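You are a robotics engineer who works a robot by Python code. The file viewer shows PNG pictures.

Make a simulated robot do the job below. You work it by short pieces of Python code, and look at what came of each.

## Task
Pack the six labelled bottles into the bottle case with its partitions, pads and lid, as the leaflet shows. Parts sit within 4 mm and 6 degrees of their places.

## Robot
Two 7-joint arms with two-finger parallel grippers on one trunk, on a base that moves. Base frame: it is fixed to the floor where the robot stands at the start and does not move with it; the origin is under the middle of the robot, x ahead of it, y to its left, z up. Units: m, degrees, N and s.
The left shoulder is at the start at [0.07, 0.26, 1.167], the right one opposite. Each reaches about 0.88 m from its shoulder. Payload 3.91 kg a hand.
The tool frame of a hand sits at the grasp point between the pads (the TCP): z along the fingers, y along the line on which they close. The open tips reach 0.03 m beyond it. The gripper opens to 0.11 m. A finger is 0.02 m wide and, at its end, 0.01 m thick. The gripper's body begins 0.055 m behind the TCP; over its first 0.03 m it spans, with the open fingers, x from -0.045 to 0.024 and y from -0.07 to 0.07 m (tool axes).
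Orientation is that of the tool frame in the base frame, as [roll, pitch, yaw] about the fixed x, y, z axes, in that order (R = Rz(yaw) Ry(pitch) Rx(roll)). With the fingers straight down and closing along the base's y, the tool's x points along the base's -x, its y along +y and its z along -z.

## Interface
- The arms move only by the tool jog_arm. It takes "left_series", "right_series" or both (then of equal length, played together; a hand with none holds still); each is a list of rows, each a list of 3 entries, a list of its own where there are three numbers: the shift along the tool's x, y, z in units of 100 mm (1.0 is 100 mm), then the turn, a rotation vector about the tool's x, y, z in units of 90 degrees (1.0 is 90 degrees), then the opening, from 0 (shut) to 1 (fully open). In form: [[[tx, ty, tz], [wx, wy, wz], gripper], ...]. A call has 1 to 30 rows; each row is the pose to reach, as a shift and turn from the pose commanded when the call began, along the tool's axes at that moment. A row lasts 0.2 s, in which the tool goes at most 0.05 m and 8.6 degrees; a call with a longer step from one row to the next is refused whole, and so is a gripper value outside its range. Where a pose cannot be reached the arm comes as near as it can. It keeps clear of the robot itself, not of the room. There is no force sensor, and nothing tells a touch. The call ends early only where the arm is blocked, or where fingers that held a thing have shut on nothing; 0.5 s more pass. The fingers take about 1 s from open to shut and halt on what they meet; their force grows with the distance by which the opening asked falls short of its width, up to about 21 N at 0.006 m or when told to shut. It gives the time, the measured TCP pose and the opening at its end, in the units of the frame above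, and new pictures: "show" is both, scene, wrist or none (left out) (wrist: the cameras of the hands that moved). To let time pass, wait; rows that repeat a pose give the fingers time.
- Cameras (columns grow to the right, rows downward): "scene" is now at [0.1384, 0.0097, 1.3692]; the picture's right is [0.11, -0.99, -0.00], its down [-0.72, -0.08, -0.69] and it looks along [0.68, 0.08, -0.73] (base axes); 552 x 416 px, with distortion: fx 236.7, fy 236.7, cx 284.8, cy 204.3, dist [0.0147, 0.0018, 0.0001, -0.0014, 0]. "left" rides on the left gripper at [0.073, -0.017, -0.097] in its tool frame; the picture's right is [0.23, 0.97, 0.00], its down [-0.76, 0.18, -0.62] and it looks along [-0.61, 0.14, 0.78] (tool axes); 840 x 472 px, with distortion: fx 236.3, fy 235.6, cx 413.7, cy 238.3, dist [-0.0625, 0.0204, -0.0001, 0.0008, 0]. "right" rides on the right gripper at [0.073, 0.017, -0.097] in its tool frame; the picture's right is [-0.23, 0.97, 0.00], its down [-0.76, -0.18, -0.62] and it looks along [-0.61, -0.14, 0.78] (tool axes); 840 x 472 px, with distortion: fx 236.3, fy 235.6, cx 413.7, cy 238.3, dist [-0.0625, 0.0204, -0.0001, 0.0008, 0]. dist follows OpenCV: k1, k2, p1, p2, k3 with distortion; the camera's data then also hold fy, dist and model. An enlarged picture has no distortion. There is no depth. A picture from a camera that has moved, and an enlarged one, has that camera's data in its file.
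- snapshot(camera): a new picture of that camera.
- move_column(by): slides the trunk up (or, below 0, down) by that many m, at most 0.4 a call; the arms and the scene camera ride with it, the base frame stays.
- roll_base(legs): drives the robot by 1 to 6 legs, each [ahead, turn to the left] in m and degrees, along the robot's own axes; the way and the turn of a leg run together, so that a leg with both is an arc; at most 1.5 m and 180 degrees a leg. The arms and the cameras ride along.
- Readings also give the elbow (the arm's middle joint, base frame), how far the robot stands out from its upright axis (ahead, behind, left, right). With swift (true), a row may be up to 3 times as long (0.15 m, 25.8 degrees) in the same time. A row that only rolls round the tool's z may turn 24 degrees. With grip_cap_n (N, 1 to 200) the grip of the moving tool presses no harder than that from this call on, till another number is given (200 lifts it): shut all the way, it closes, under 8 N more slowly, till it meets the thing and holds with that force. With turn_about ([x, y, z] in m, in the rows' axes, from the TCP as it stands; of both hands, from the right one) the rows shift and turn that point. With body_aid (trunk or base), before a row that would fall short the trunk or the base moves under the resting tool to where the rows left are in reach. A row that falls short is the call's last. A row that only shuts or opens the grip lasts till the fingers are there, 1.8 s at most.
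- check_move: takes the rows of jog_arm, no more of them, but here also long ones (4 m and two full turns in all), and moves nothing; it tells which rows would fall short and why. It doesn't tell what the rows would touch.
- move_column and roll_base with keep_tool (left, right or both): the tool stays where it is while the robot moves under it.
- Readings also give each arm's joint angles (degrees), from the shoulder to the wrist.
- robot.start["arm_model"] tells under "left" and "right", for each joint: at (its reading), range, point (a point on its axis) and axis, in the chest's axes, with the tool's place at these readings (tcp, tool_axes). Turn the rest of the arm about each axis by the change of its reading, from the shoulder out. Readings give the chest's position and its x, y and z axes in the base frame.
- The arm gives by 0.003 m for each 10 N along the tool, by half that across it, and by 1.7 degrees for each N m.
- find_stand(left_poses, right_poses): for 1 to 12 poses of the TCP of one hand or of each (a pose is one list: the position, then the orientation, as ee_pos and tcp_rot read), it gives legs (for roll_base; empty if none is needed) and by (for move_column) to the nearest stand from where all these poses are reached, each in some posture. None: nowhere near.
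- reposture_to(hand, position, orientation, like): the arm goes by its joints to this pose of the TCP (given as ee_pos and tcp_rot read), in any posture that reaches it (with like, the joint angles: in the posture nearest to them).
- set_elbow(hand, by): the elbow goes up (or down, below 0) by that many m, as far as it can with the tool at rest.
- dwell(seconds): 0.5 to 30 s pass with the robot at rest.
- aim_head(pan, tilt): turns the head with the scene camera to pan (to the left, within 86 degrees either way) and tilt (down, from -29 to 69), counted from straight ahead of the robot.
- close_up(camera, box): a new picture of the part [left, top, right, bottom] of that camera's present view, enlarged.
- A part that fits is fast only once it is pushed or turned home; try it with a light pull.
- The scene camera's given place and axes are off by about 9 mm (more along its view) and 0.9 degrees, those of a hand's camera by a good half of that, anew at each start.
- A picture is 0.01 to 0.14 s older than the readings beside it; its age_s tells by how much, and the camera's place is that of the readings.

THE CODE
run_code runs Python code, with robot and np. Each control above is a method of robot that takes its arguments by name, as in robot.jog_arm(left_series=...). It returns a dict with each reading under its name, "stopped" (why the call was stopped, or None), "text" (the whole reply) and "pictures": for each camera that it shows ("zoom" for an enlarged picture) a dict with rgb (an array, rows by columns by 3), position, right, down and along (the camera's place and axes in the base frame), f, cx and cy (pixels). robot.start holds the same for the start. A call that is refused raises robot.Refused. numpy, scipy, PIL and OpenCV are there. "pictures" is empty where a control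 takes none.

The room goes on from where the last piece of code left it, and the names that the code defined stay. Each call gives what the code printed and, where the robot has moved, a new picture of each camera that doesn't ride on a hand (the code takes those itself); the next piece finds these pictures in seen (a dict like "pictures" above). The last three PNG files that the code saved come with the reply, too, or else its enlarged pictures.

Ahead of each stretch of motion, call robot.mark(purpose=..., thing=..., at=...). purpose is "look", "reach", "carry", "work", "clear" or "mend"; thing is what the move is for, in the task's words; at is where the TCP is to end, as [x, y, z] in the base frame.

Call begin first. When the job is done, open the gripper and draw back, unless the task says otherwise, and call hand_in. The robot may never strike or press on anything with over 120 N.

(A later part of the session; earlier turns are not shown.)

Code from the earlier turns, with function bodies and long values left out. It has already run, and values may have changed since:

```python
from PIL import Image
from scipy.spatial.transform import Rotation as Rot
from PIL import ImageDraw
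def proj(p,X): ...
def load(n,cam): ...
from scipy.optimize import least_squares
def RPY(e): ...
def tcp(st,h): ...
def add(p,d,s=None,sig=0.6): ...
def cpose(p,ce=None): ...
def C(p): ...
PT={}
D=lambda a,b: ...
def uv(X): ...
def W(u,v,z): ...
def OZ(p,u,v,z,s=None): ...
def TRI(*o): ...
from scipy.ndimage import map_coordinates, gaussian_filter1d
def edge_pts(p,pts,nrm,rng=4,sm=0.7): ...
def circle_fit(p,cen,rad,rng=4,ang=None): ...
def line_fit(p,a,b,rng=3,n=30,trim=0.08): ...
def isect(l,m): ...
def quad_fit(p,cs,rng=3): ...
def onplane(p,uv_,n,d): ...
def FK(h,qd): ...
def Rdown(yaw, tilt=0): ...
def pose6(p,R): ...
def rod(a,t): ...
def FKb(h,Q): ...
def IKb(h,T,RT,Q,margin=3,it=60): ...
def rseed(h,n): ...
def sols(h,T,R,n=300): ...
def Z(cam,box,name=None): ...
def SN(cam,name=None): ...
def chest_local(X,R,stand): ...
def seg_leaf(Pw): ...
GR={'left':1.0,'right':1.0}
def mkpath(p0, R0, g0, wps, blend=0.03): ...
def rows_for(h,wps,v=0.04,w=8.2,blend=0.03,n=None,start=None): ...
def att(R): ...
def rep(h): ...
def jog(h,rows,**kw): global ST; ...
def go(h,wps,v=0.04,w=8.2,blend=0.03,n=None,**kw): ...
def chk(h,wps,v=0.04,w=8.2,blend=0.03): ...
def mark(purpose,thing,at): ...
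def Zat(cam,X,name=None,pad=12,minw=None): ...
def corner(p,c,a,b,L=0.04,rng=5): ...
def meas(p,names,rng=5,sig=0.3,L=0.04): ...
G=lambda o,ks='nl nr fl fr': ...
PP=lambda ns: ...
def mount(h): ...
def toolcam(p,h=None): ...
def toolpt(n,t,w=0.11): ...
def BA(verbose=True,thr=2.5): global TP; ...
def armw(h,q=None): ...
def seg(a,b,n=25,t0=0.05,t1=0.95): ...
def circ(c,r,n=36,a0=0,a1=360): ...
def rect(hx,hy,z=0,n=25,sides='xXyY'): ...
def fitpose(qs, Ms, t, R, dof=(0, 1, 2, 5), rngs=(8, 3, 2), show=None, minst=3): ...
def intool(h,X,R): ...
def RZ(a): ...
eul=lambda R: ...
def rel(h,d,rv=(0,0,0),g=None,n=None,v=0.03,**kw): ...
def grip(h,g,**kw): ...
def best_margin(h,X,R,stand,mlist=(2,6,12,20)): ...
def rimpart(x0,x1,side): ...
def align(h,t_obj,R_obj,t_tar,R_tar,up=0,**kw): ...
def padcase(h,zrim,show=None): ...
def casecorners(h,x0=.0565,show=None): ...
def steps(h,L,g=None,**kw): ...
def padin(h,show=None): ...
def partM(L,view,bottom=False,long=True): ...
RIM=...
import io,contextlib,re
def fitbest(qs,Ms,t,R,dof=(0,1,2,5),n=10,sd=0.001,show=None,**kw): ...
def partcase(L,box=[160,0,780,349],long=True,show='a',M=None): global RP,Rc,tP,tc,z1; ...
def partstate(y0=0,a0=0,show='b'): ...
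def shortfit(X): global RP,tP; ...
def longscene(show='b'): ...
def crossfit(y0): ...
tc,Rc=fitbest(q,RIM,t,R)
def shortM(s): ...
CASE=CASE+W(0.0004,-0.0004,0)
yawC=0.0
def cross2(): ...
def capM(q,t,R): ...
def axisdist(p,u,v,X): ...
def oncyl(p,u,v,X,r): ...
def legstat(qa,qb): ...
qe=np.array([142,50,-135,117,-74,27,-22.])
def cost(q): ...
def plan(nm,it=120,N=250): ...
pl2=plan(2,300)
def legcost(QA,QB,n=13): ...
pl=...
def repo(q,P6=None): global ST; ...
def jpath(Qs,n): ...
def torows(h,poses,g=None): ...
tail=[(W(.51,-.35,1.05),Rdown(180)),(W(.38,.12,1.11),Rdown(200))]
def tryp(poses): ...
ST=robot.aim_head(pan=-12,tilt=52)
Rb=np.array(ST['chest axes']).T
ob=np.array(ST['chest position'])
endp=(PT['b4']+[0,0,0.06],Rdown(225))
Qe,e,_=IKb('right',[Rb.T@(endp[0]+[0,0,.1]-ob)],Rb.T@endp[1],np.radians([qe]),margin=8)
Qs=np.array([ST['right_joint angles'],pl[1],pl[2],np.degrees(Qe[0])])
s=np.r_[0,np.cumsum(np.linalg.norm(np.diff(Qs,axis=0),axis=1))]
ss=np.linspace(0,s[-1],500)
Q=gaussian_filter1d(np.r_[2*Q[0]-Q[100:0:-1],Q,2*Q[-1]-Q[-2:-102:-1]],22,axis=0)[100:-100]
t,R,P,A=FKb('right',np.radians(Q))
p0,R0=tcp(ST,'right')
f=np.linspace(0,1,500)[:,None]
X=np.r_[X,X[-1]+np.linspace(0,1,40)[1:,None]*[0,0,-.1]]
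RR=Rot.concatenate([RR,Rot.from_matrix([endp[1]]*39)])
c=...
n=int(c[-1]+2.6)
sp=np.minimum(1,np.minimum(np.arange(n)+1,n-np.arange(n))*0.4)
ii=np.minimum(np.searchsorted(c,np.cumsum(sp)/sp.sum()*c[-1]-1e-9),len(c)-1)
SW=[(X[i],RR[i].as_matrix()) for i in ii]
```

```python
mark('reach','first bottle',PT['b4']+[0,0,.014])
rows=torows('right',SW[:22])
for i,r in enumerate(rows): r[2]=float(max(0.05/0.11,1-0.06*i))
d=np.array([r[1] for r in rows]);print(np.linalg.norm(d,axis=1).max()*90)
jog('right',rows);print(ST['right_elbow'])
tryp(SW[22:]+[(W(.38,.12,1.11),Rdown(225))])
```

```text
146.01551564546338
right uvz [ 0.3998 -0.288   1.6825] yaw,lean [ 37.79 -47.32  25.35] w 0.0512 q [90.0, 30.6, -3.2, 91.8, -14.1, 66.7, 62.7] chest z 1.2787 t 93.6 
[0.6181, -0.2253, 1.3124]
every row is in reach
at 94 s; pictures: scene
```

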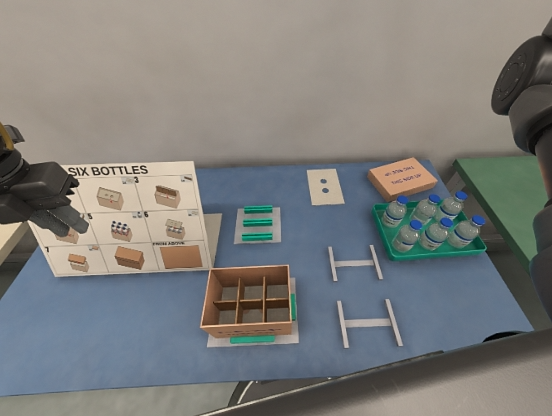

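```python
jog('right',torows('right',SW[22:]))
def quiet(f,*a,**k):
    with contextlib.redirect_stdout(io.StringIO()): return f(*a,**k)
def capfit(n,show='a'):
    z=Z('right',[230,60,610,274]);q=toolcam(z);p,Rt=tcp(ST,'right');t,R=intool('right',PT[n],Rdown(att(Rt)[0]));print('readings',t,eul(R))
    t,R=fitpose(q,capM(q,t,R),t,R,dof=(0,1),rngs=(12,5,3,2),show=show);print('cap',t);return t,R
tb,Rbo=capfit('b4')
```

```text
right uvz [ 0.5149 -0.3502  1.0247] yaw,lean [-134.8     0.35    0.21] w 0.0512 q [119.7, 61.3, -129.1, 127.5, -71.4, 3.3, -63.5] chest z 1.2792 t 99.4 
readings [-0.0049 -0.0016  0.0605] [ 0.1 -0.4  0. ]
  inliers 47 / 56 rms 0.24
cap [-0.0046 -0.0014  0.0605]
at 99 s; pictures: scene, a.png
```

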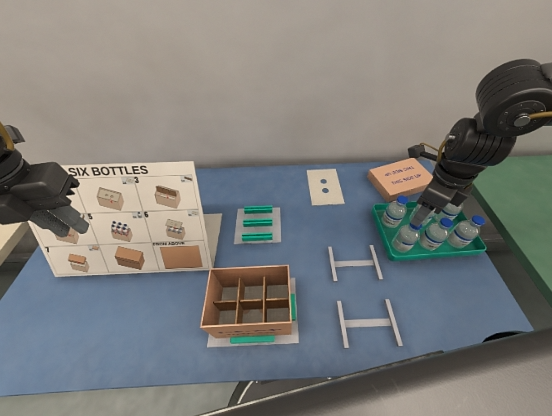

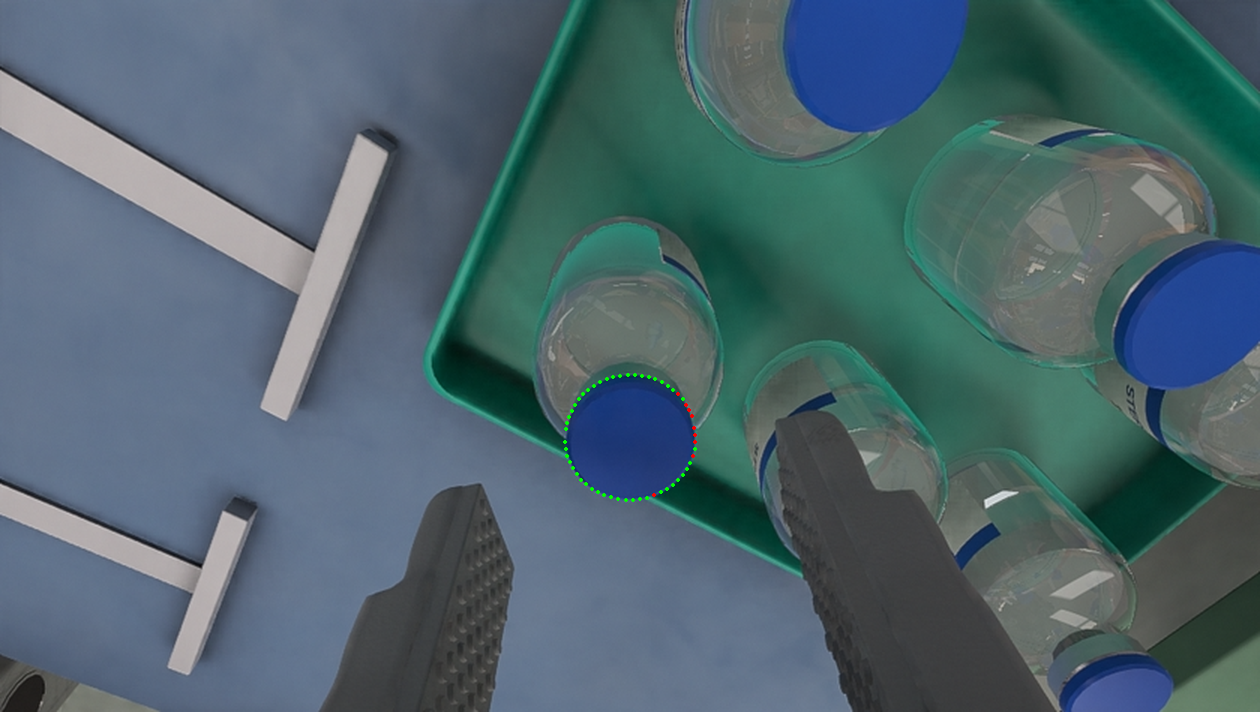

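```python
align('right',np.array([0,0,.014]),np.eye(3),tb,Rbo,g=0.04/0.11,v=0.02)
tb,Rbo=capfit('b4',None)
RBD,ZB=0.026,0.1075
def botM(q,t,R,zb=None,rb=None):
    zb=zb or ZB;rb=rb or RBD
    c=R.T@(q['position']-t);a=np.arctan2(c[1],c[0]);h=np.arccos(rb/np.hypot(c[0],c[1]));M=[capM(q,t,R),circ([0,0,zb],rb,40,np.degrees(a-h),np.degrees(a+h))]
    for s in (1,-1): x,y=rb*np.cos(a+s*h),rb*np.sin(a+s*h);M.append(seg([x,y,.045],[x,y,zb],20))
    return np.concatenate(M)
z=Z('right',[270,70,570,239]);q=toolcam(z)
for rb in (.0255,.026,.0265):
  for zb in (.106,.1075,.109):
    print(rb,zb,end='');t,R=fitpose(q,botM(q,tb,Rbo,zb,rb),tb,Rbo,dof=(0,1,3,4),rngs=(3,2,2),minst=1.5);print('      ',t,eul(R))
fitpose(q,botM(q,tb,Rbo),tb,Rbo,dof=(0,1),rngs=(2,),show='a',minst=1.5);
```

```text
move [-0.0045 -0.0014  0.0465] [ 0.1 -0.4  0. ]
right uvz [ 0.5115 -0.3508  0.9778] yaw,lean [-134.9     0.07   -0.21] w 0.0391 q [110.1, 61.4, -127.4, 125.7, -68.8, -3.5, -65.1] chest z 1.279 t 100.8 
readings [-0.0016  0.0005  0.0136] [0.2 0.1 0. ]
  inliers 51 / 56 rms 0.28
cap [-0.0004  0.0003  0.0136]
0.0255 0.106  inliers 77 / 121 rms 0.34
       [-0.0004  0.0003  0.0136] [0.14 0.15 0.  ]
0.0255 0.1075  inliers 76 / 121 rms 0.37
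       [-0.0004  0.0003  0.0136] [ 0.13 -0.01 -0.  ]
0.0255 0.109  inliers 71 / 121 rms 0.36
       [-0.0004  0.0003  0.0136] [ 0.14 -0.17 -0.  ]
0.026 0.106  inliers 84 / 121 rms 0.29
       [-0.0004  0.0003  0.0136] [ 0.24 -0.16 -0.  ]
0.026 0.1075  inliers 83 / 121 rms 0.3
       [-0.0004  0.0003  0.0136] [ 0.25 -0.32 -0.  ]
0.026 0.109  inliers 79 / 121 rms 0.32
       [-0.0004  0.0003  0.0136] [ 0.24 -0.48 -0.  ]
0.0265 0.106  inliers 83 / 121 rms 0.31
       [-0.0004  0.0003  0.0136] [ 0.28 -0.5  -0.  ]
0.0265 0.1075  inliers 85 / 121 rms 0.29
       [-0.0004  0.0003  0.0136] [ 0.29 -0.63 -0.  ]
0.0265 0.109  inliers 89 / 121 rms 0.34
       [-0.0005  0.0003  0.0136] [ 0.33 -0.77 -0.  ]
  inliers 59 / 121 rms 0.37
at 101 s; pictures: scene, a.png
```

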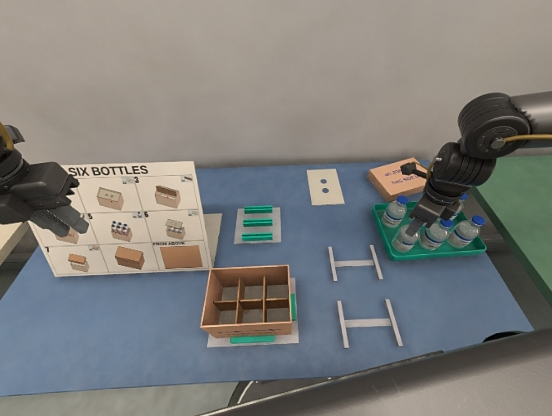

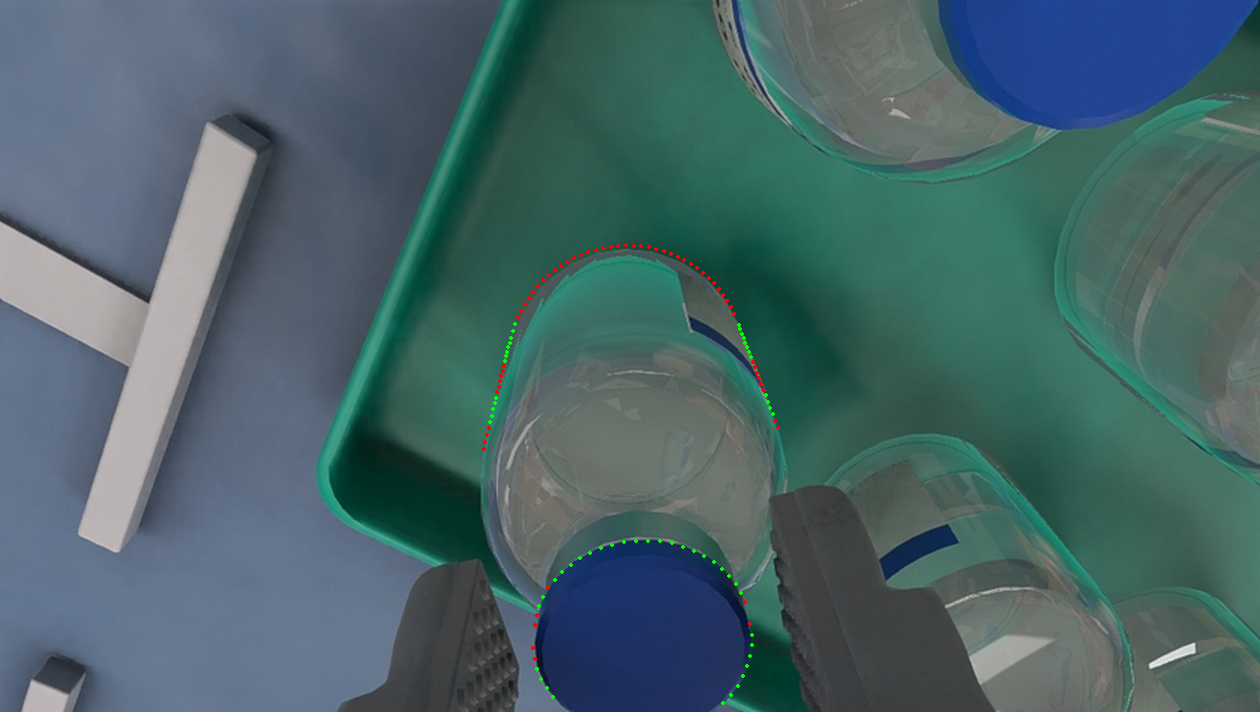

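```python
ZB=0.104
zs=Zat('scene',PP(G('case')),pad=6);q=C(zs)
t3,R3=fitbest(q,RIM,CASE,Rdown(180+yawC));print('scene case',uv(t3),att(R3))
GRID=np.concatenate([seg([s*.0015,a,.046],[s*.0015,b,.046],10) for a,b in ((-.081,-.0345),(-.023,.023),(.0345,.081)) for s in (1,-1)]+[seg([-.052,y+s*.0015,.046],[.052,y+s*.0015,.046],24) for y in (.0287,-.0287) for s in (1,-1)])
for nm,M_,dof in (('long',GRID[:60],(0,5)),('right',GRID[60:108],(1,5)),('left',GRID[108:],(1,5))):
    t,R=fitpose(q,M_,t3,R3,dof=dof,rngs=(2,2));print(nm,R3.T@(t-t3),eul(R3.T@R))
def cell(i,j): return CASE*[1,1,0]+W(i*.0286,j*.0573,0)
def carry(name,i,j,yaw,z=1.113,inw=0.0):
    c=cell(i,j);mark('carry',name,c+[0,0,.986]);p,R=tcp(ST,'right');u=uv(p);c=c-W(i*inw,j*inw,0)
    wp=[(p+[0,0,.042],),(W(u[0],min(u[1]+.07,-.27),u[2]+.055),),(W(.45,-.12,1.118),),(c+[0,0,max(z,1.116)],Rdown(yaw))]
    if z<1.11: wp.append((c+[0,0,z],))
    t=robot.check_move(right_series=rows_for('right',wp+[(cell(i,j)+[0,0,.985],)]))['text'];print(t)
    if 'short' in t: return False
    go('right',wp,v=0.036,blend=0.025);return True
grip('right',0,grip_cap_n=200)
def botcase(i,j,show='a'):
    global tb,Rbo,tc,Rc
    z=Z('right',[270,70,570,273]);q=toolcam(z)
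    tb,Rbo=fitpose(q,botM(q,tb,Rbo),tb,Rbo,dof=(0,1,3,4),rngs=(5,3,2,2),minst=1.5,show='b');print('bottle',tb,eul(Rbo))
    t,R=intool('right',CASE,Rdown(180+yawC));print('readings',t,eul(R))
    z=Zat('right',PP(G('case')),pad=10);q=toolcam(z);tc,Rc=fitbest(q,RIM,t,R,n=14,sd=.0012,show=show);print('case',tc,eul(Rc))
    B=Rc.T@(tb+Rbo[:,2]*.111-tc)-[i*.0286,-j*.0573,0];T=Rc.T@(tb-tc)-[i*.0286,-j*.0573,0];print('bottom off cell (mm)',(B*1e3).round(1),'top',(T*1e3).round(1));return B,T
if ST['right_gripper_width']>0.02 and carry('first bottle',1,1,225,inw=0.003): B,T=botcase(1,1)
```

```text
inliers 196 / 200 rms 0.3
scene case [0.3513 0.0642 0.9785] [-179.9383    0.        0.    ]
  inliers 60 / 60 rms 0.14
long [0. 0. 0.] [0.   0.   0.03]
  inliers 47 / 48 rms 0.16
right [-0.     -0.0001  0.    ] [0.   0.   0.08]
  inliers 46 / 48 rms 0.15
left [ 0.     -0.0004  0.    ] [0.   0.   0.22]
right uvz [ 0.5114 -0.351   0.9777] yaw,lean [-134.8    -0.14   -0.14] w 0.0273 q [110.1, 61.5, -127.3, 125.5, -68.8, -3.3, -65.3] chest z 1.279 t 101.4 
every row is in reach
right uvz [0.3775 0.1178 1.1154] yaw,lean [-134.8    -0.07   -0.21] w 0.0273 q [121.6, -13.2, -99.7, 110.3, -62.8, 23.0, 0.8] chest z 1.2784 t 105.5 
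  inliers 95 / 136 rms 0.33
bottle [-0.0003 -0.0001  0.0136] [-0.06  0.14 -0.  ]
readings [-0.0548  0.0193  0.1388] [ 0.21  0.07 45.2 ]
  inliers 140 / 160 rms 0.17
case [-0.0554  0.0199  0.1398] [ 0.21  0.07 45.16]
bottom off cell (mm) [ -3.6   4.  -15. ] top [  -3.7    3.7 -126. ]
at 106 s; pictures: scene, b.png, a.png
```

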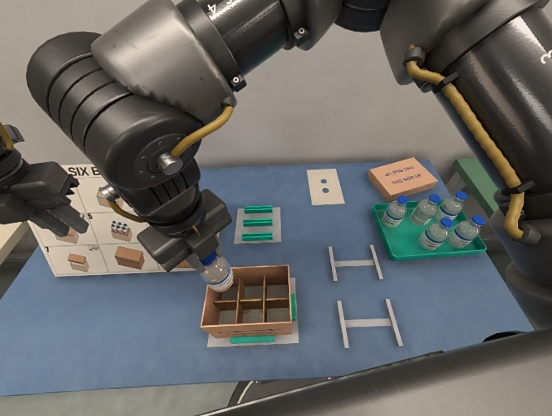

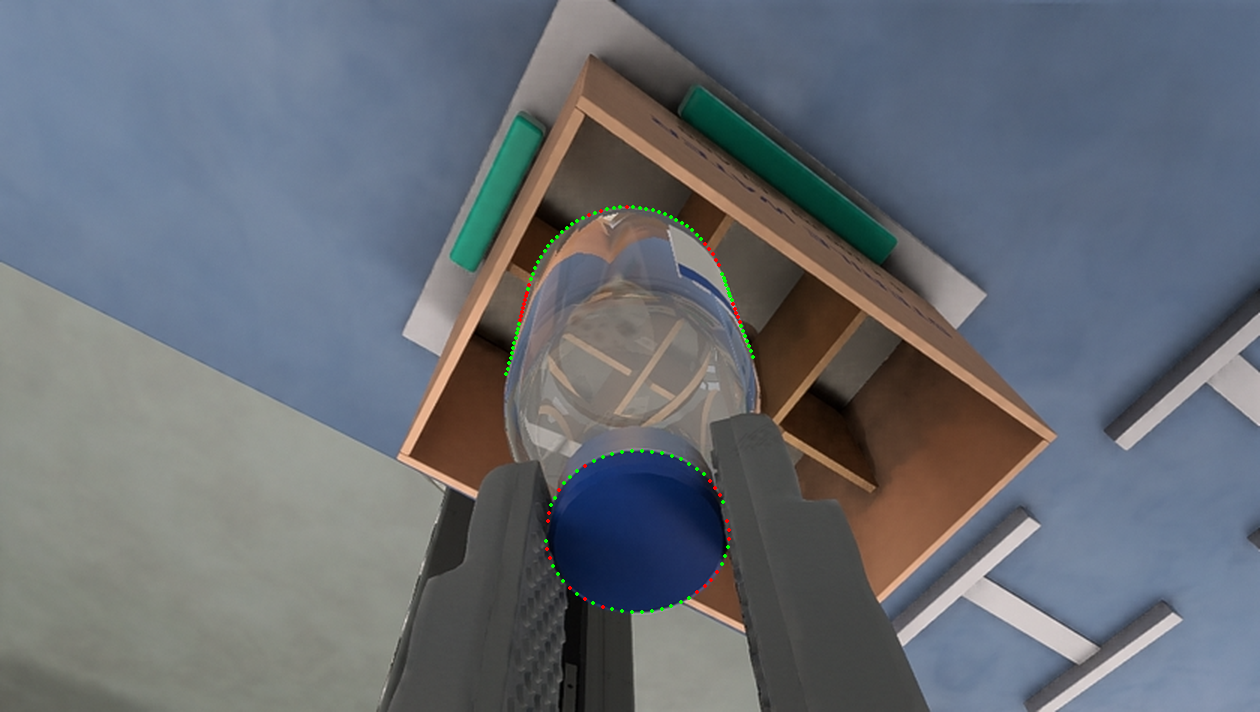

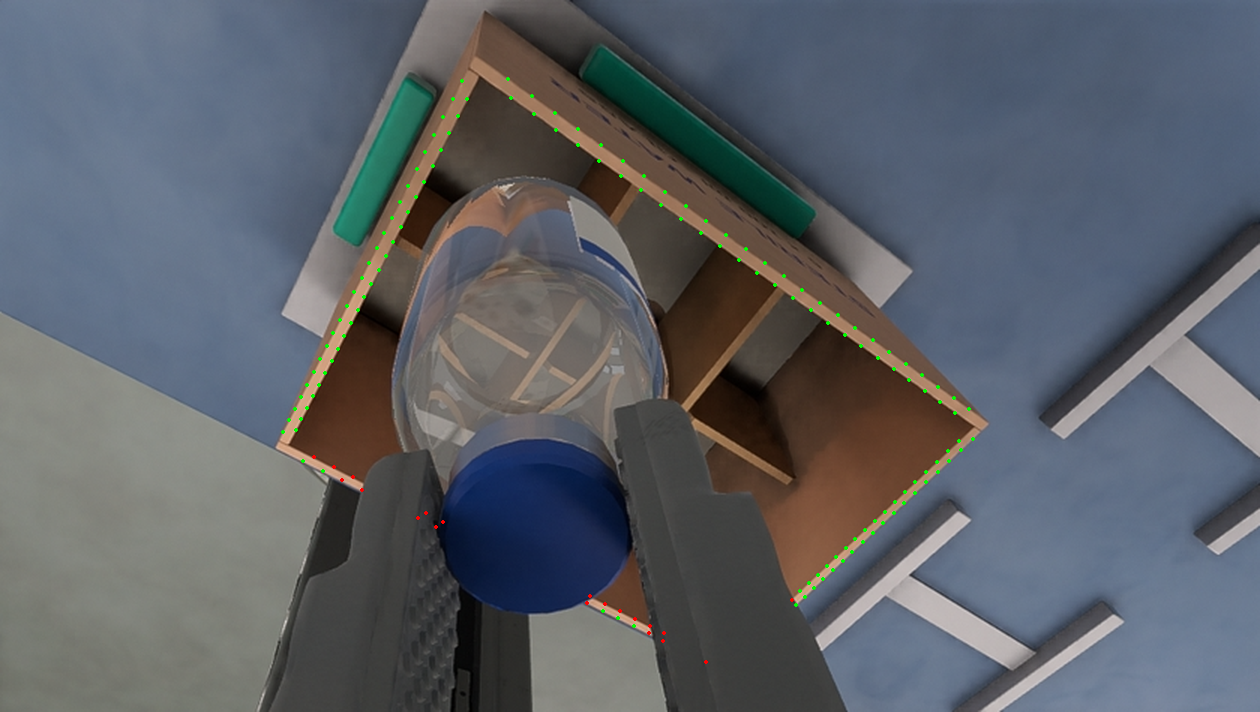

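```python
def lower(B,L,lev=0.0):
    rv=np.cross(Rbo[:,2],Rc[:,2])*lev;sh=np.cross(rv,tb+Rbo[:,2]*.111)
    return steps('right',[(*(1e3*(Rc@np.array([-B[0]*f,-B[1]*f,d/1e3-B[2]])-sh*f)),*(np.degrees(rv)*f)) for f,d in L])
lower(B,[(.3,-8),(.55,6),(.8,22),(1,35),(1,41)])
B,T=botcase(1,1,None)
zs=Zat('scene',PP(G('case')),'c.png',pad=12)
```

```text
right uvz [0.3815 0.1214 1.0602] yaw,lean [-134.8    -0.07   -0.21] w 0.0273 q [115.3, -15.8, -104.9, 109.2, -61.4, 16.2, 0.2] chest z 1.2784 t 107.6 
  inliers 81 / 135 rms 0.29
bottle [-0.0003 -0.0001  0.0136] [-0.18  0.11 -0.  ]
readings [-0.0603  0.0192  0.0836] [ 0.21  0.07 45.2 ]
  inliers 149 / 175 rms 0.29
case [-0.0608  0.0203  0.0845] [ 0.21  0.07 45.12]
bottom off cell (mm) [-0.   0.3 40.3] top [ -0.3  -0.2 -70.7]
at 108 s; pictures: scene, b.png, c.png
```

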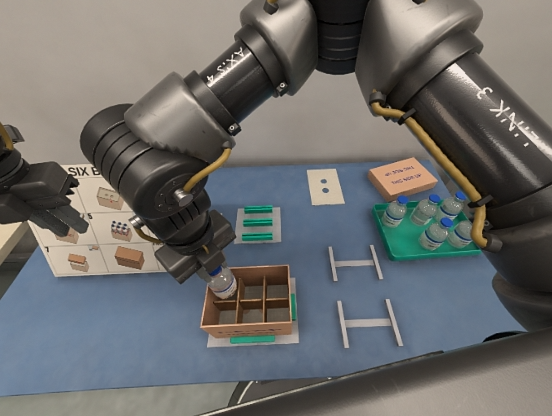

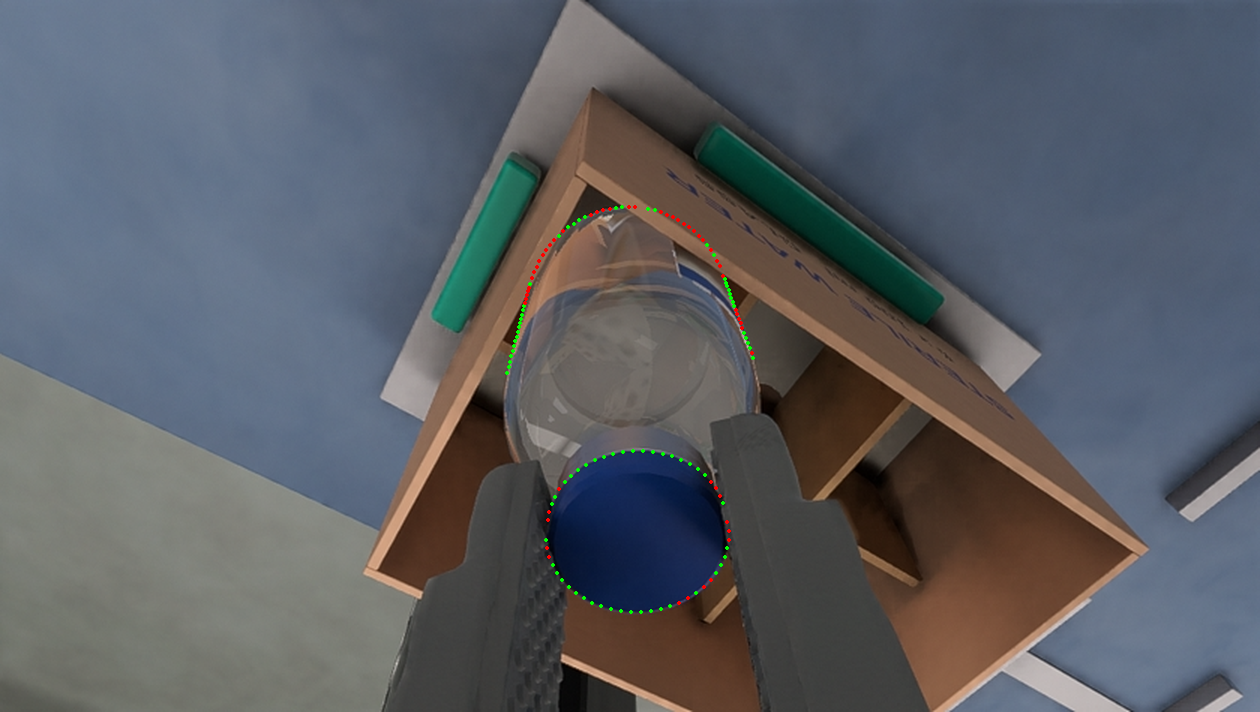

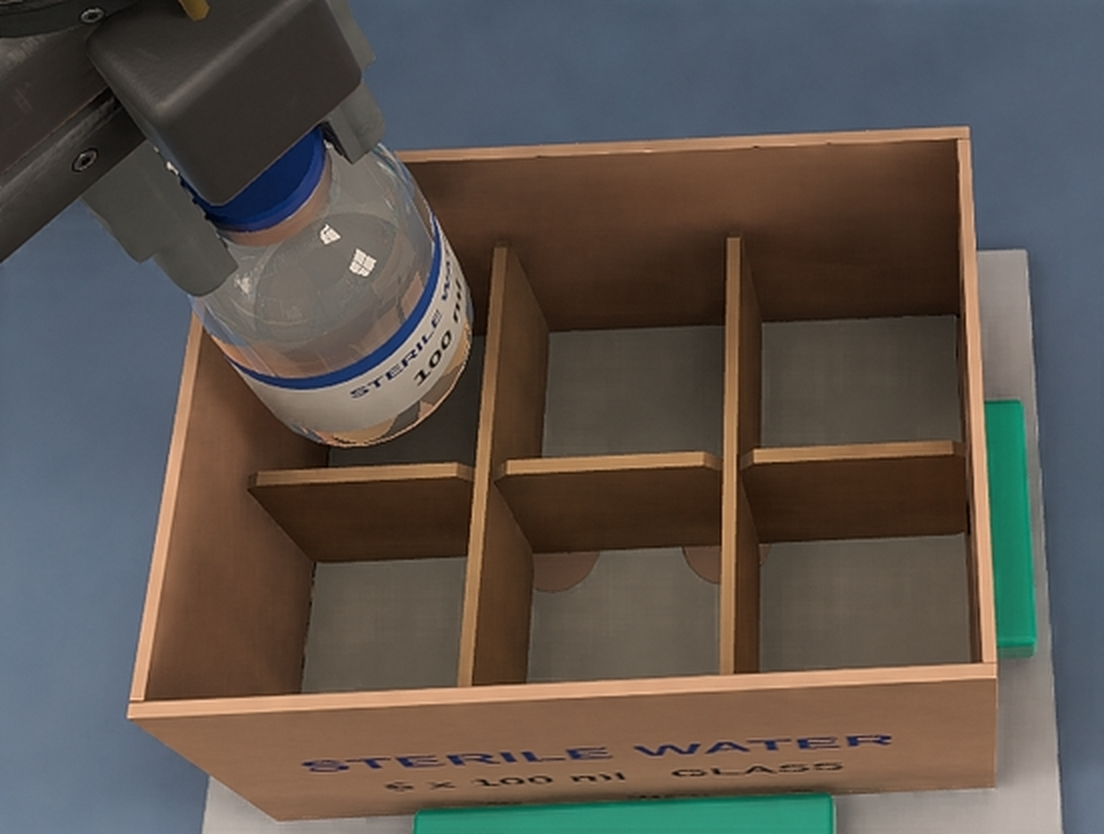

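```python
z0=ST['right_ee_pos'][2]
lower(B,[(1,44),(1,48),(1,53),(1,56)])
dz=z0-ST['right_ee_pos'][2];print('sank',dz)
if dz>0.056-B[2]-0.003:
    B=np.array([0,0,B[2]+dz]);lower(B,[(1,64),(1,80),(1,97),(1,109),(1,114),(1,116)])
    z=Z('right',[270,70,570,273],'a.png');q=toolcam(z);print(fitpose(q,capM(q,tb,Rbo),tb,Rbo,dof=(0,1,2),rngs=(4,2)))
    zs=Zat('scene',PP(G('case')),'c.png',pad=12)
```

```text
right uvz [0.3803 0.1228 1.0455] yaw,lean [-134.8    -0.07   -0.21] w 0.0273 q [113.5, -16.6, -106.3, 108.8, -61.0, 14.3, 0.1] chest z 1.2784 t 108.8 
sank 0.014699999999999935
right uvz [0.381  0.1235 0.9853] yaw,lean [-134.8    -0.14   -0.14] w 0.0273 q [106.8, -19.1, -113.1, 106.3, -58.3, 7.8, -1.3] chest z 1.2788 t 110.2 
  inliers 46 / 56 rms 0.33
(array([-0.0003,  0.    ,  0.0135]), array([[ 1.    , -0.    ,  0.002 ],
       [-0.    ,  1.    ,  0.0031],
       [-0.002 , -0.0031,  1.    ]]))
at 110 s; pictures: scene, a.png, c.png
```

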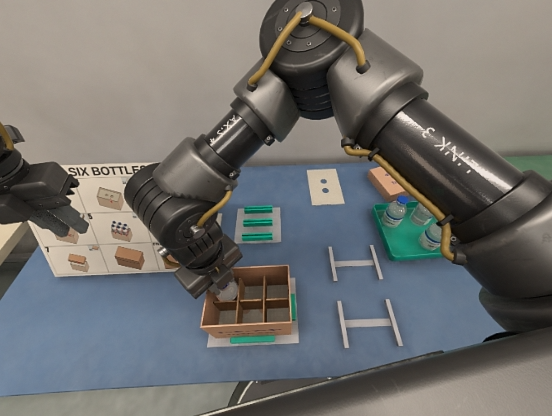

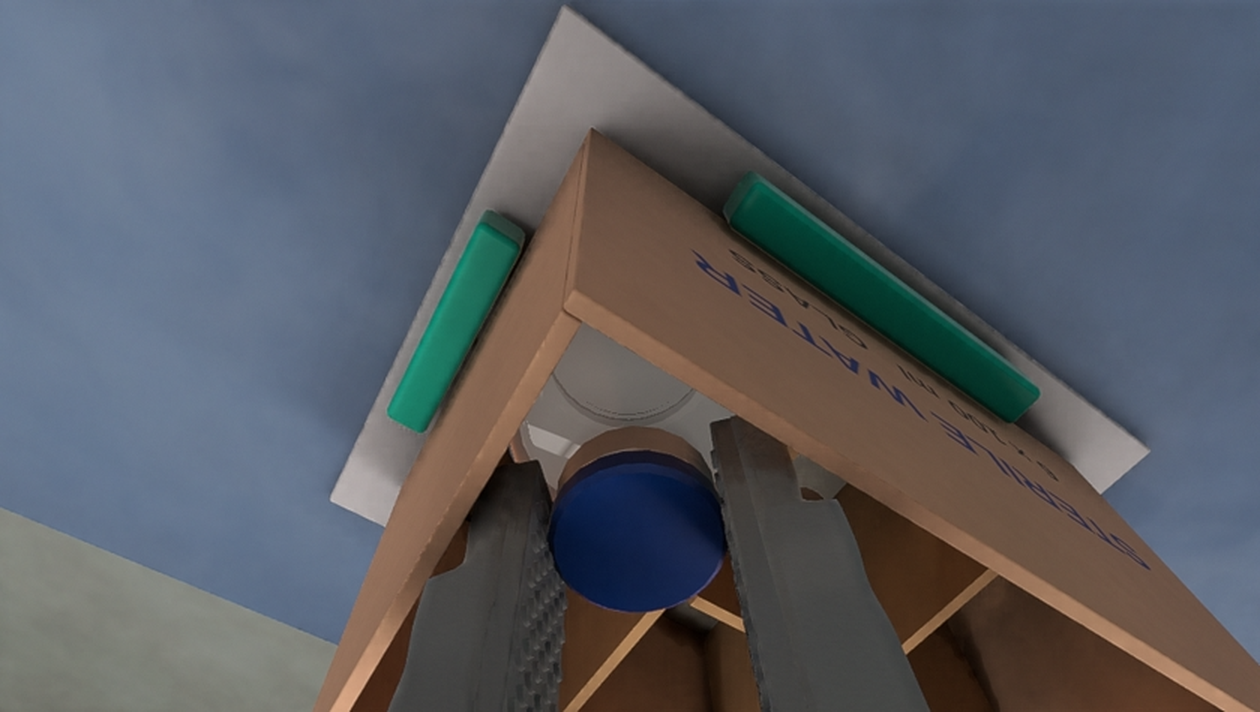

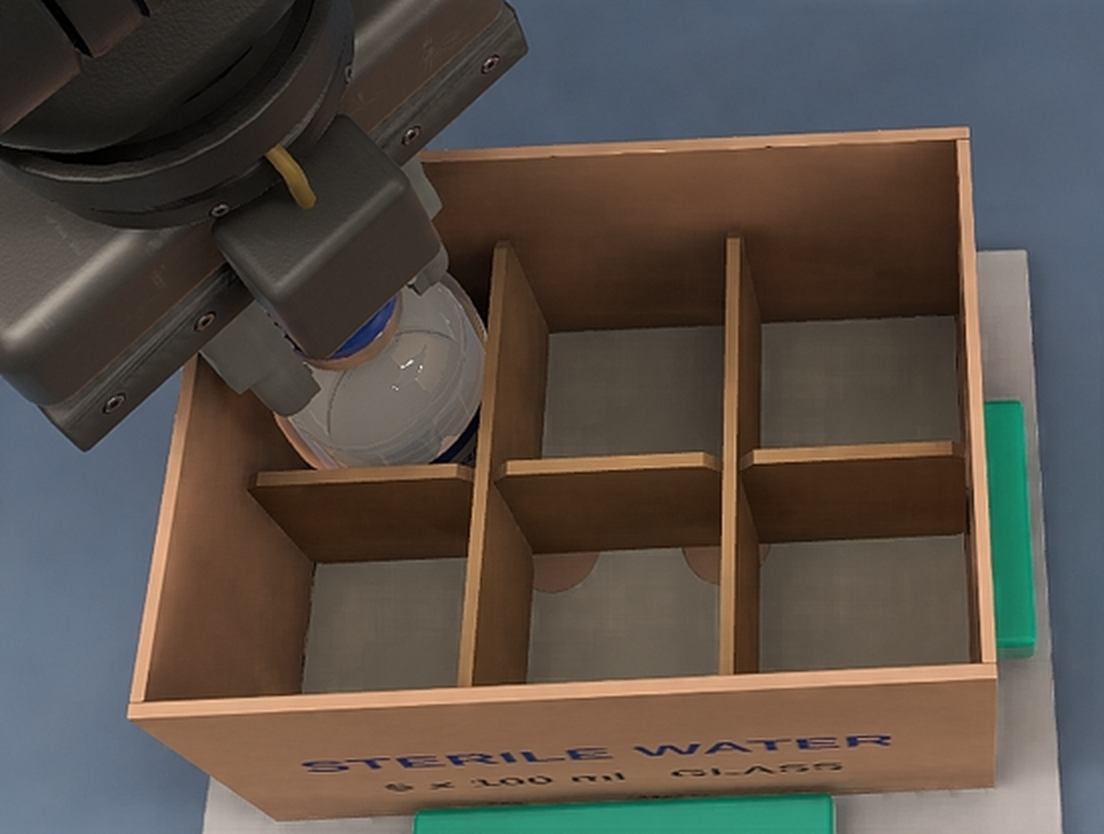

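```python
def release_and_next(name,nxt,n,yaw):
    p,R=tcp(ST,'right');mark('clear',name,p*[1,1,0]+[0,0,1.04]);grip('right',0.0325/0.11)
    mark('reach',nxt,PT[n]+[0,0,.014]);p,R=tcp(ST,'right');u=uv(PT[n])
    wp=[(p*[1,1,0]+[0,0,1.04],),(W(u[0],u[1]+.02,1.03),Rdown(yaw),0.048/.11),(PT[n]+[0,0,.046],)]
    t=robot.check_move(right_series=rows_for('right',wp,v=.045))['text'];print(t)
    if 'short' in t: return False
    go('right',wp,v=.045,blend=0.02);return True
def pick(n):
    global tb,Rbo
    tb,Rbo=capfit(n,None)
    if np.hypot(*tb[:2])>0.008: return False
    align('right',np.array([0,0,.014]),np.eye(3),tb,Rot.from_rotvec(Rot.from_matrix(Rbo).as_rotvec()*.6).as_matrix(),g=0.04/0.11,v=0.02)
    tb,Rbo=capfit(n,None)
    if np.hypot(*tb[:2])>0.003: return False
    grip('right',0);return ST['right_gripper_width']>0.02
if release_and_next('first bottle','second bottle','b1',135) and pick('b1') and carry('second bottle',-1,1,135,inw=0.003): B,T=botcase(-1,1)
```

```text
right uvz [0.3819 0.122  0.985 ] yaw,lean [-134.8    -0.14   -0.14] w 0.0326 q [106.8, -19.0, -113.1, 106.5, -58.3, 7.7, -1.3] chest z 1.2788 t 111.0 
every row is in reach
right uvz [ 0.5899 -0.3462  1.0074] yaw,lean [134.8   -0.14   0.28] w 0.0477 q [112.5, 54.6, -126.5, 109.4, -68.9, 6.6, 16.7] chest z 1.2788 t 115.3 
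readings [ 0.0027 -0.0019  0.0432] [-0.1  0.3 -0. ]
  inliers 38 / 56 rms 0.27
cap [ 0.0026 -0.002   0.0432]
move [ 0.0025 -0.002   0.0292] [-0.06  0.18  0.  ]
right uvz [ 0.594  -0.3464  0.9789] yaw,lean [134.7    0.36   0.35] w 0.0401 q [108.3, 54.1, -126.7, 107.6, -65.9, 3.6, 15.7] chest z 1.2788 t 116.4 
readings [-0.0005  0.001   0.0147] [-0.5  0.   0. ]
  inliers 49 / 56 rms 0.31
cap [-0.0006  0.0002  0.0147]
right uvz [ 0.5935 -0.3464  0.979 ] yaw,lean [134.8    0.21   0.21] w 0.0265 q [108.3, 54.1, -126.7, 107.6, -65.9, 3.6, 15.7] chest z 1.2788 t 116.9 
every row is in reach
right uvz [0.3278 0.12   1.1142] yaw,lean [134.7   -0.21  -0.21] w 0.0268 q [122.4, -16.8, -95.6, 115.2, -62.2, 21.6, 100.5] chest z 1.279 t 121.3 
  inliers 78 / 136 rms 0.32
bottle [-0.0001 -0.0002  0.0147] [-0.61 -0.95  0.01]
readings [0.0566 0.0205 0.1374] [  0.21   0.21 -45.3 ]
  inliers 101 / 125 rms 0.14
case [0.0569 0.0209 0.1378] [  0.21   0.21 -45.47]
bottom off cell (mm) [  1.6   1.4 -12. ] top [   4.1    1.4 -123. ]
at 121 s; pictures: scene, b.png, a.png
```

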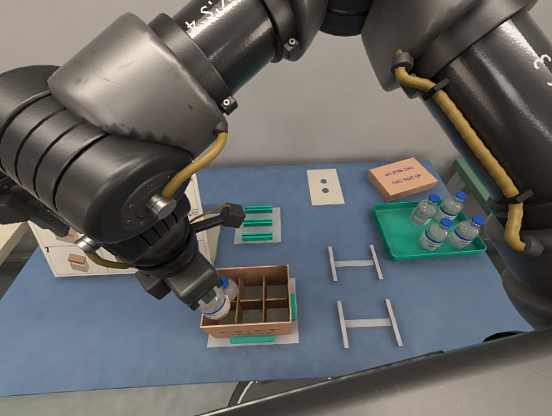

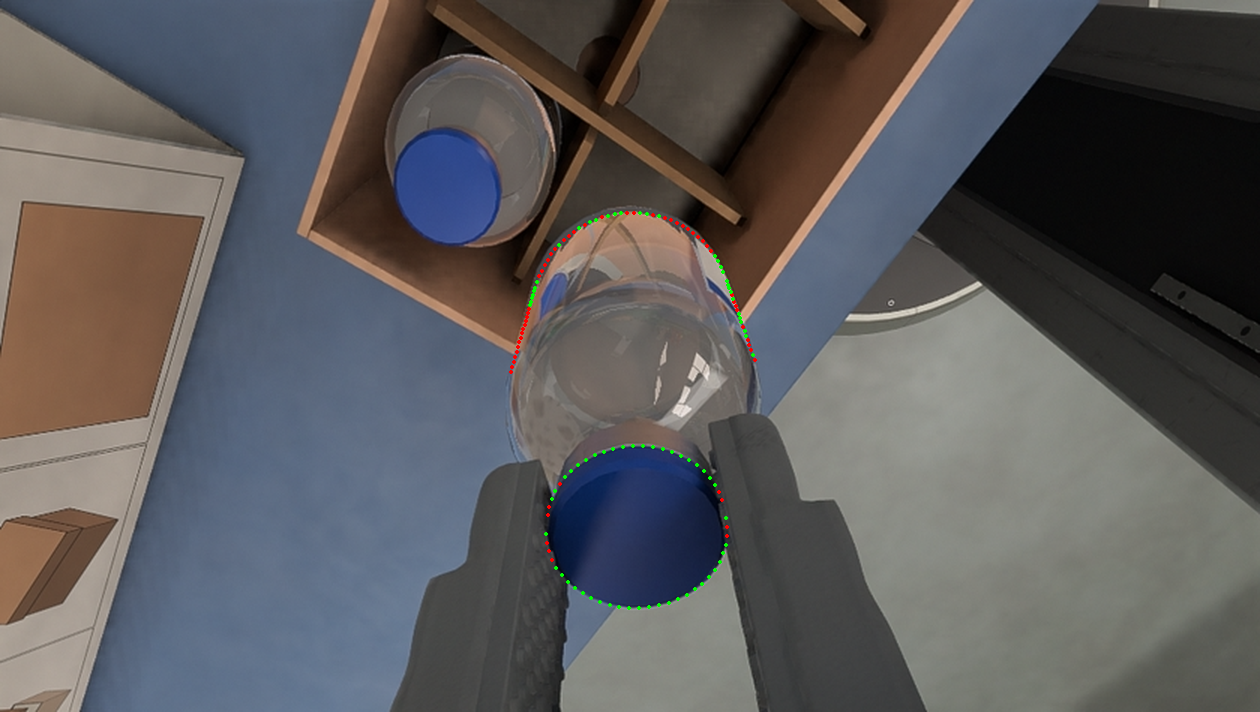

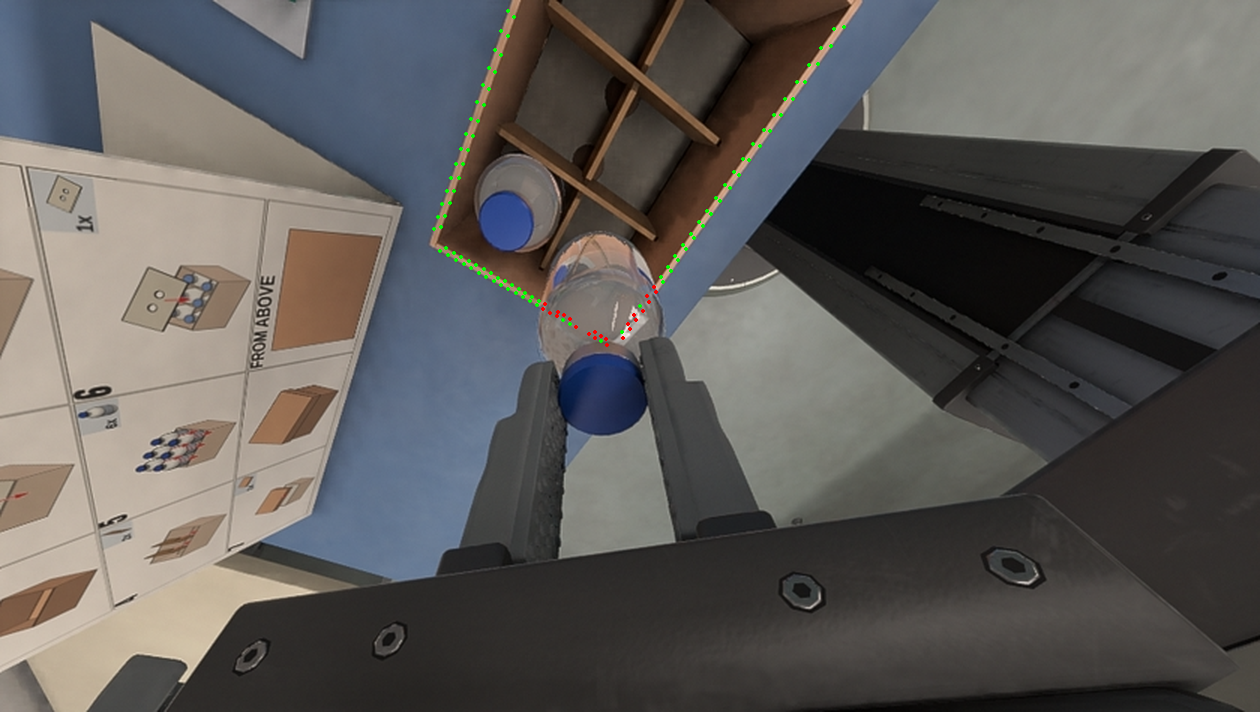

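```python
def botfit(z,tb,show=None):
    q=toolcam(z);R=np.eye(3);tb,_=quiet(fitpose,q,capM(q,tb,R),tb,R,dof=(0,1),rngs=(5,3,2))
    M=botM(q,tb,R)[56:];P=proj(q,tb+M[:,:3]);T=proj(q,tb+M[:,:3]+1e-4*M[:,3:])-P;N=np.c_[T[:,1],-T[:,0]];N/=np.linalg.norm(N,axis=1)[:,None]
    N*=np.sign(((P-proj(q,tb+M[:,:3]*[0,0,1]))*N).sum(1))[:,None];im=z['rgb'].astype(float);t=np.arange(-8,8.01,.25);E=[];K=[]
    for i,(p,n) in enumerate(zip(P,N)):
        pr=0
        for o in (-1,0,1):
            xy=p+o*np.array([n[1],-n[0]])+t[:,None]*n;pr=pr+np.stack([map_coordinates(im[...,c],[xy[:,1],xy[:,0]],order=1) for c in range(3)],1)/3
        g=np.linalg.norm(gaussian_filter1d(pr,2.4,axis=0,order=1),axis=1)*4;pk=[k for k in range(2,len(t)-2) if g[k]>=g[k-1] and g[k]>g[k+1] and g[k]>max(2.5,.2*g.max())]
        if pk: E.append(p+t[pk[-1]]*n);K.append(i)
    E=np.array(E);f=lambda x:((proj(q,tb+Rot.from_rotvec([x[0],x[1],0]).apply(M[K,:3]))-E)*N[K]).sum(1)
    s=min((least_squares(f,[a,b],loss='cauchy',f_scale=.5,x_scale=1e-3) for a in (-.008,0,.008) for b in (-.01,0,.01)),key=lambda s:s.cost);print('  outline inliers',(np.abs(s.fun)<1).sum(),'/',len(M))
    R=Rot.from_rotvec([*s.x,0]).as_matrix()
    if show:
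        im=Image.fromarray(z['rgb']).resize((1260,int(z['rgb'].shape[0]*1.5)),Image.LANCZOS);dr=ImageDraw.Draw(im)
        for e in (proj(q,tb+botM(q,tb,R)[::2,:3]@R.T)+.5)*1.5-.5: dr.ellipse([e[0]-1,e[1]-1,e[0]+1,e[1]+1],fill='lime')
        im.save(show+'.png')
    return tb,R
def botcase(i,j,show='a',refit=True):
    global tb,Rbo,tc,Rc
    if refit: tb,Rbo=botfit(Z('right',[270,70,570,273]),tb,'b');print('bottle',tb,eul(Rbo))
    t,R=intool('right',CASE,Rdown(180+yawC));print('readings',t,eul(R))
    z=Zat('right',PP(G('case')),pad=10);q=toolcam(z);tc,Rc=fitbest(q,np.r_[RIM,GRID[::2]],t,R,n=14,sd=.0012,show=show);print('case',tc,eul(Rc))
    B=Rc.T@(tb+Rbo[:,2]*.111-tc)-[i*.0286,-j*.0573,0];T=Rc.T@(tb-tc)-[i*.0286,-j*.0573,0];print('bottom off cell (mm)',(B*1e3).round(1),'top',(T*1e3).round(1));return B,T
B,T=botcase(-1,1,None)
```

```text
outline inliers 51 / 80
bottle [-0.0002 -0.0002  0.0147] [-0.43 -0.02  0.  ]
readings [0.0566 0.0205 0.1374] [  0.21   0.21 -45.3 ]
  inliers 173 / 200 rms 0.22
case [0.0567 0.0208 0.138 ] [  0.21   0.21 -45.41]
bottom off cell (mm) [  3.    2.6 -12.1] top [   4.     1.6 -123.1]
at 121 s; pictures: b.png
```

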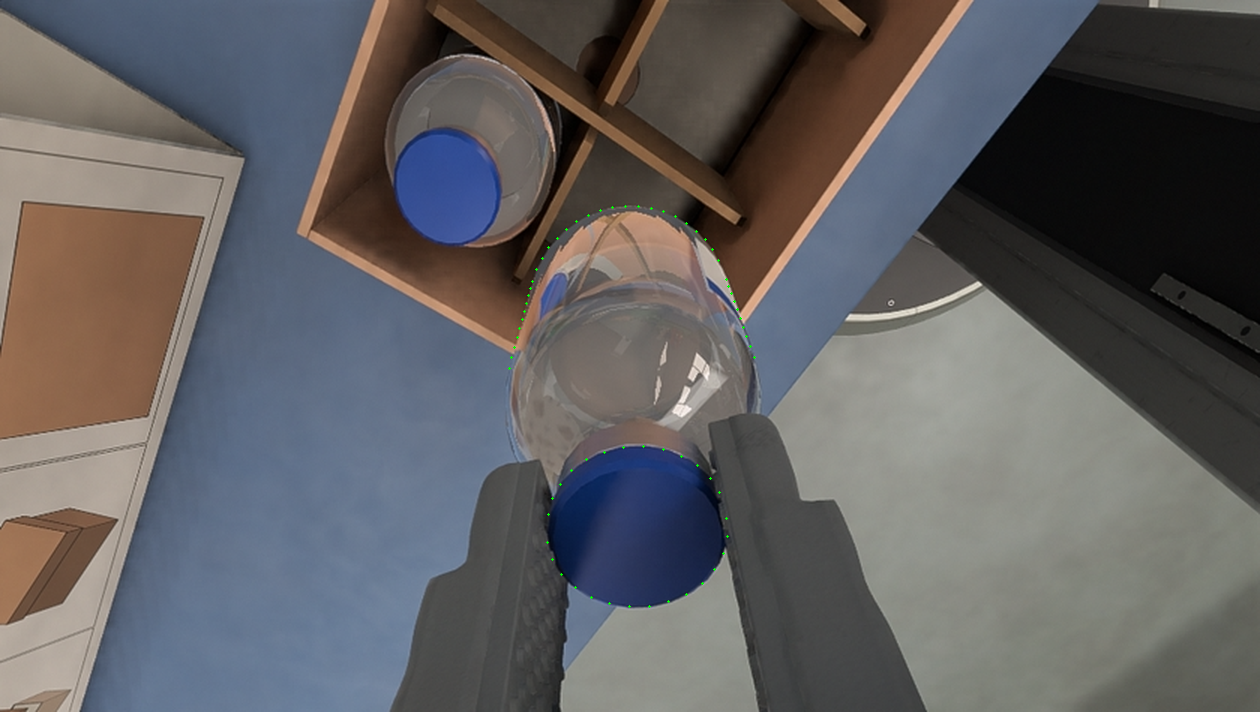

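```python
def insert(i,j,B):
    z0=ST['right_ee_pos'][2]
    lower(B,[(.3,B[2]*1e3+7),(.6,8),(.9,24),(1,37),(1,44),(1,49),(1,54)],lev=0.6)
    B2,T=botcase(i,j,None,False)
    if ST['stopped'] or B2[2]<0.0515 or np.abs(B2[:2]).max()>0.0025: print('hold');return False
    z=Z('right',[270,70,570,273]);q=toolcam(z);t,_=fitpose(q,capM(q,tb,Rbo),tb,Rbo,dof=(0,1),rngs=(8,3,2))
    if np.linalg.norm(t-tb)>0.0008: print('cap moved',t);return False
    B2[:2]*=0.6
    lower(B2,[(.6,62),(1,79),(1,97),(1,109),(1,114),(1,116.3)]);return not ST['stopped']
ok=insert(-1,1,B)
zs=Zat('scene',PP(G('case')),'c.png',pad=12)
```

```text
right uvz [0.324  0.1218 1.0479] yaw,lean [134.8    0.21   0.21] w 0.0268 q [114.9, -20.8, -102.3, 115.3, -61.0, 11.9, 101.5] chest z 1.279 t 123.3 
readings [0.0605 0.0204 0.0709] [ -0.21  -0.21 -45.2 ]
  inliers 149 / 172 rms 0.23
case [0.0607 0.0206 0.0714] [ -0.21  -0.21 -45.41]
bottom off cell (mm) [ 0.2 -0.3 54.2] top [  0.5  -0.4 -56.8]
  inliers 46 / 56 rms 0.27
right uvz [0.3254 0.1217 0.9865] yaw,lean [134.8    0.21   0.21] w 0.0268 q [106.9, -23.4, -109.4, 112.9, -60.2, 4.2, 99.7] chest z 1.2789 t 125.1
at 125 s; pictures: scene, c.png
```

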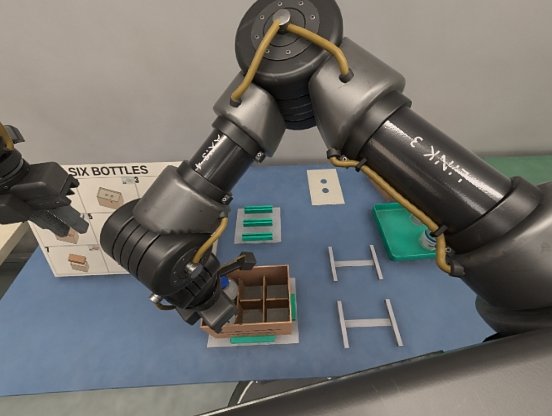

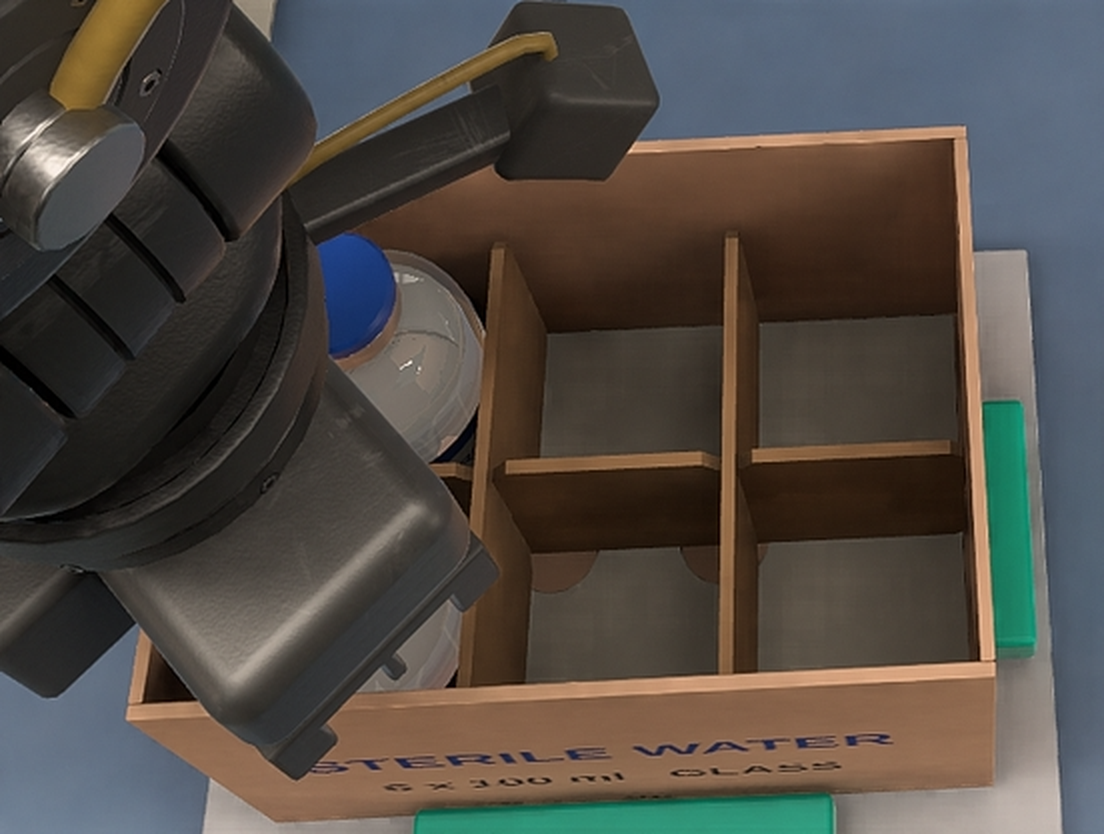

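```python
if release_and_next('second bottle','third bottle','b5',180) and pick('b5') and carry('third bottle',1,0,180,inw=0.003): B,T=botcase(1,0)
```

```text
right uvz [0.3254 0.122  0.9864] yaw,lean [134.8    0.21   0.21] w 0.0326 q [106.8, -23.5, -109.4, 112.8, -60.2, 4.2, 99.6] chest z 1.279 t 125.6 
right hand would fall short: row 9, 10 (row 9: joint 3, 4 at its end (1 is at the shoulder); short by 0.021 m and 2.0 degrees; another posture of the arm reaches the last pose; with body_aid the robot looks for a place from which the rows are in reach)
at 126 s; pictures: scene
```

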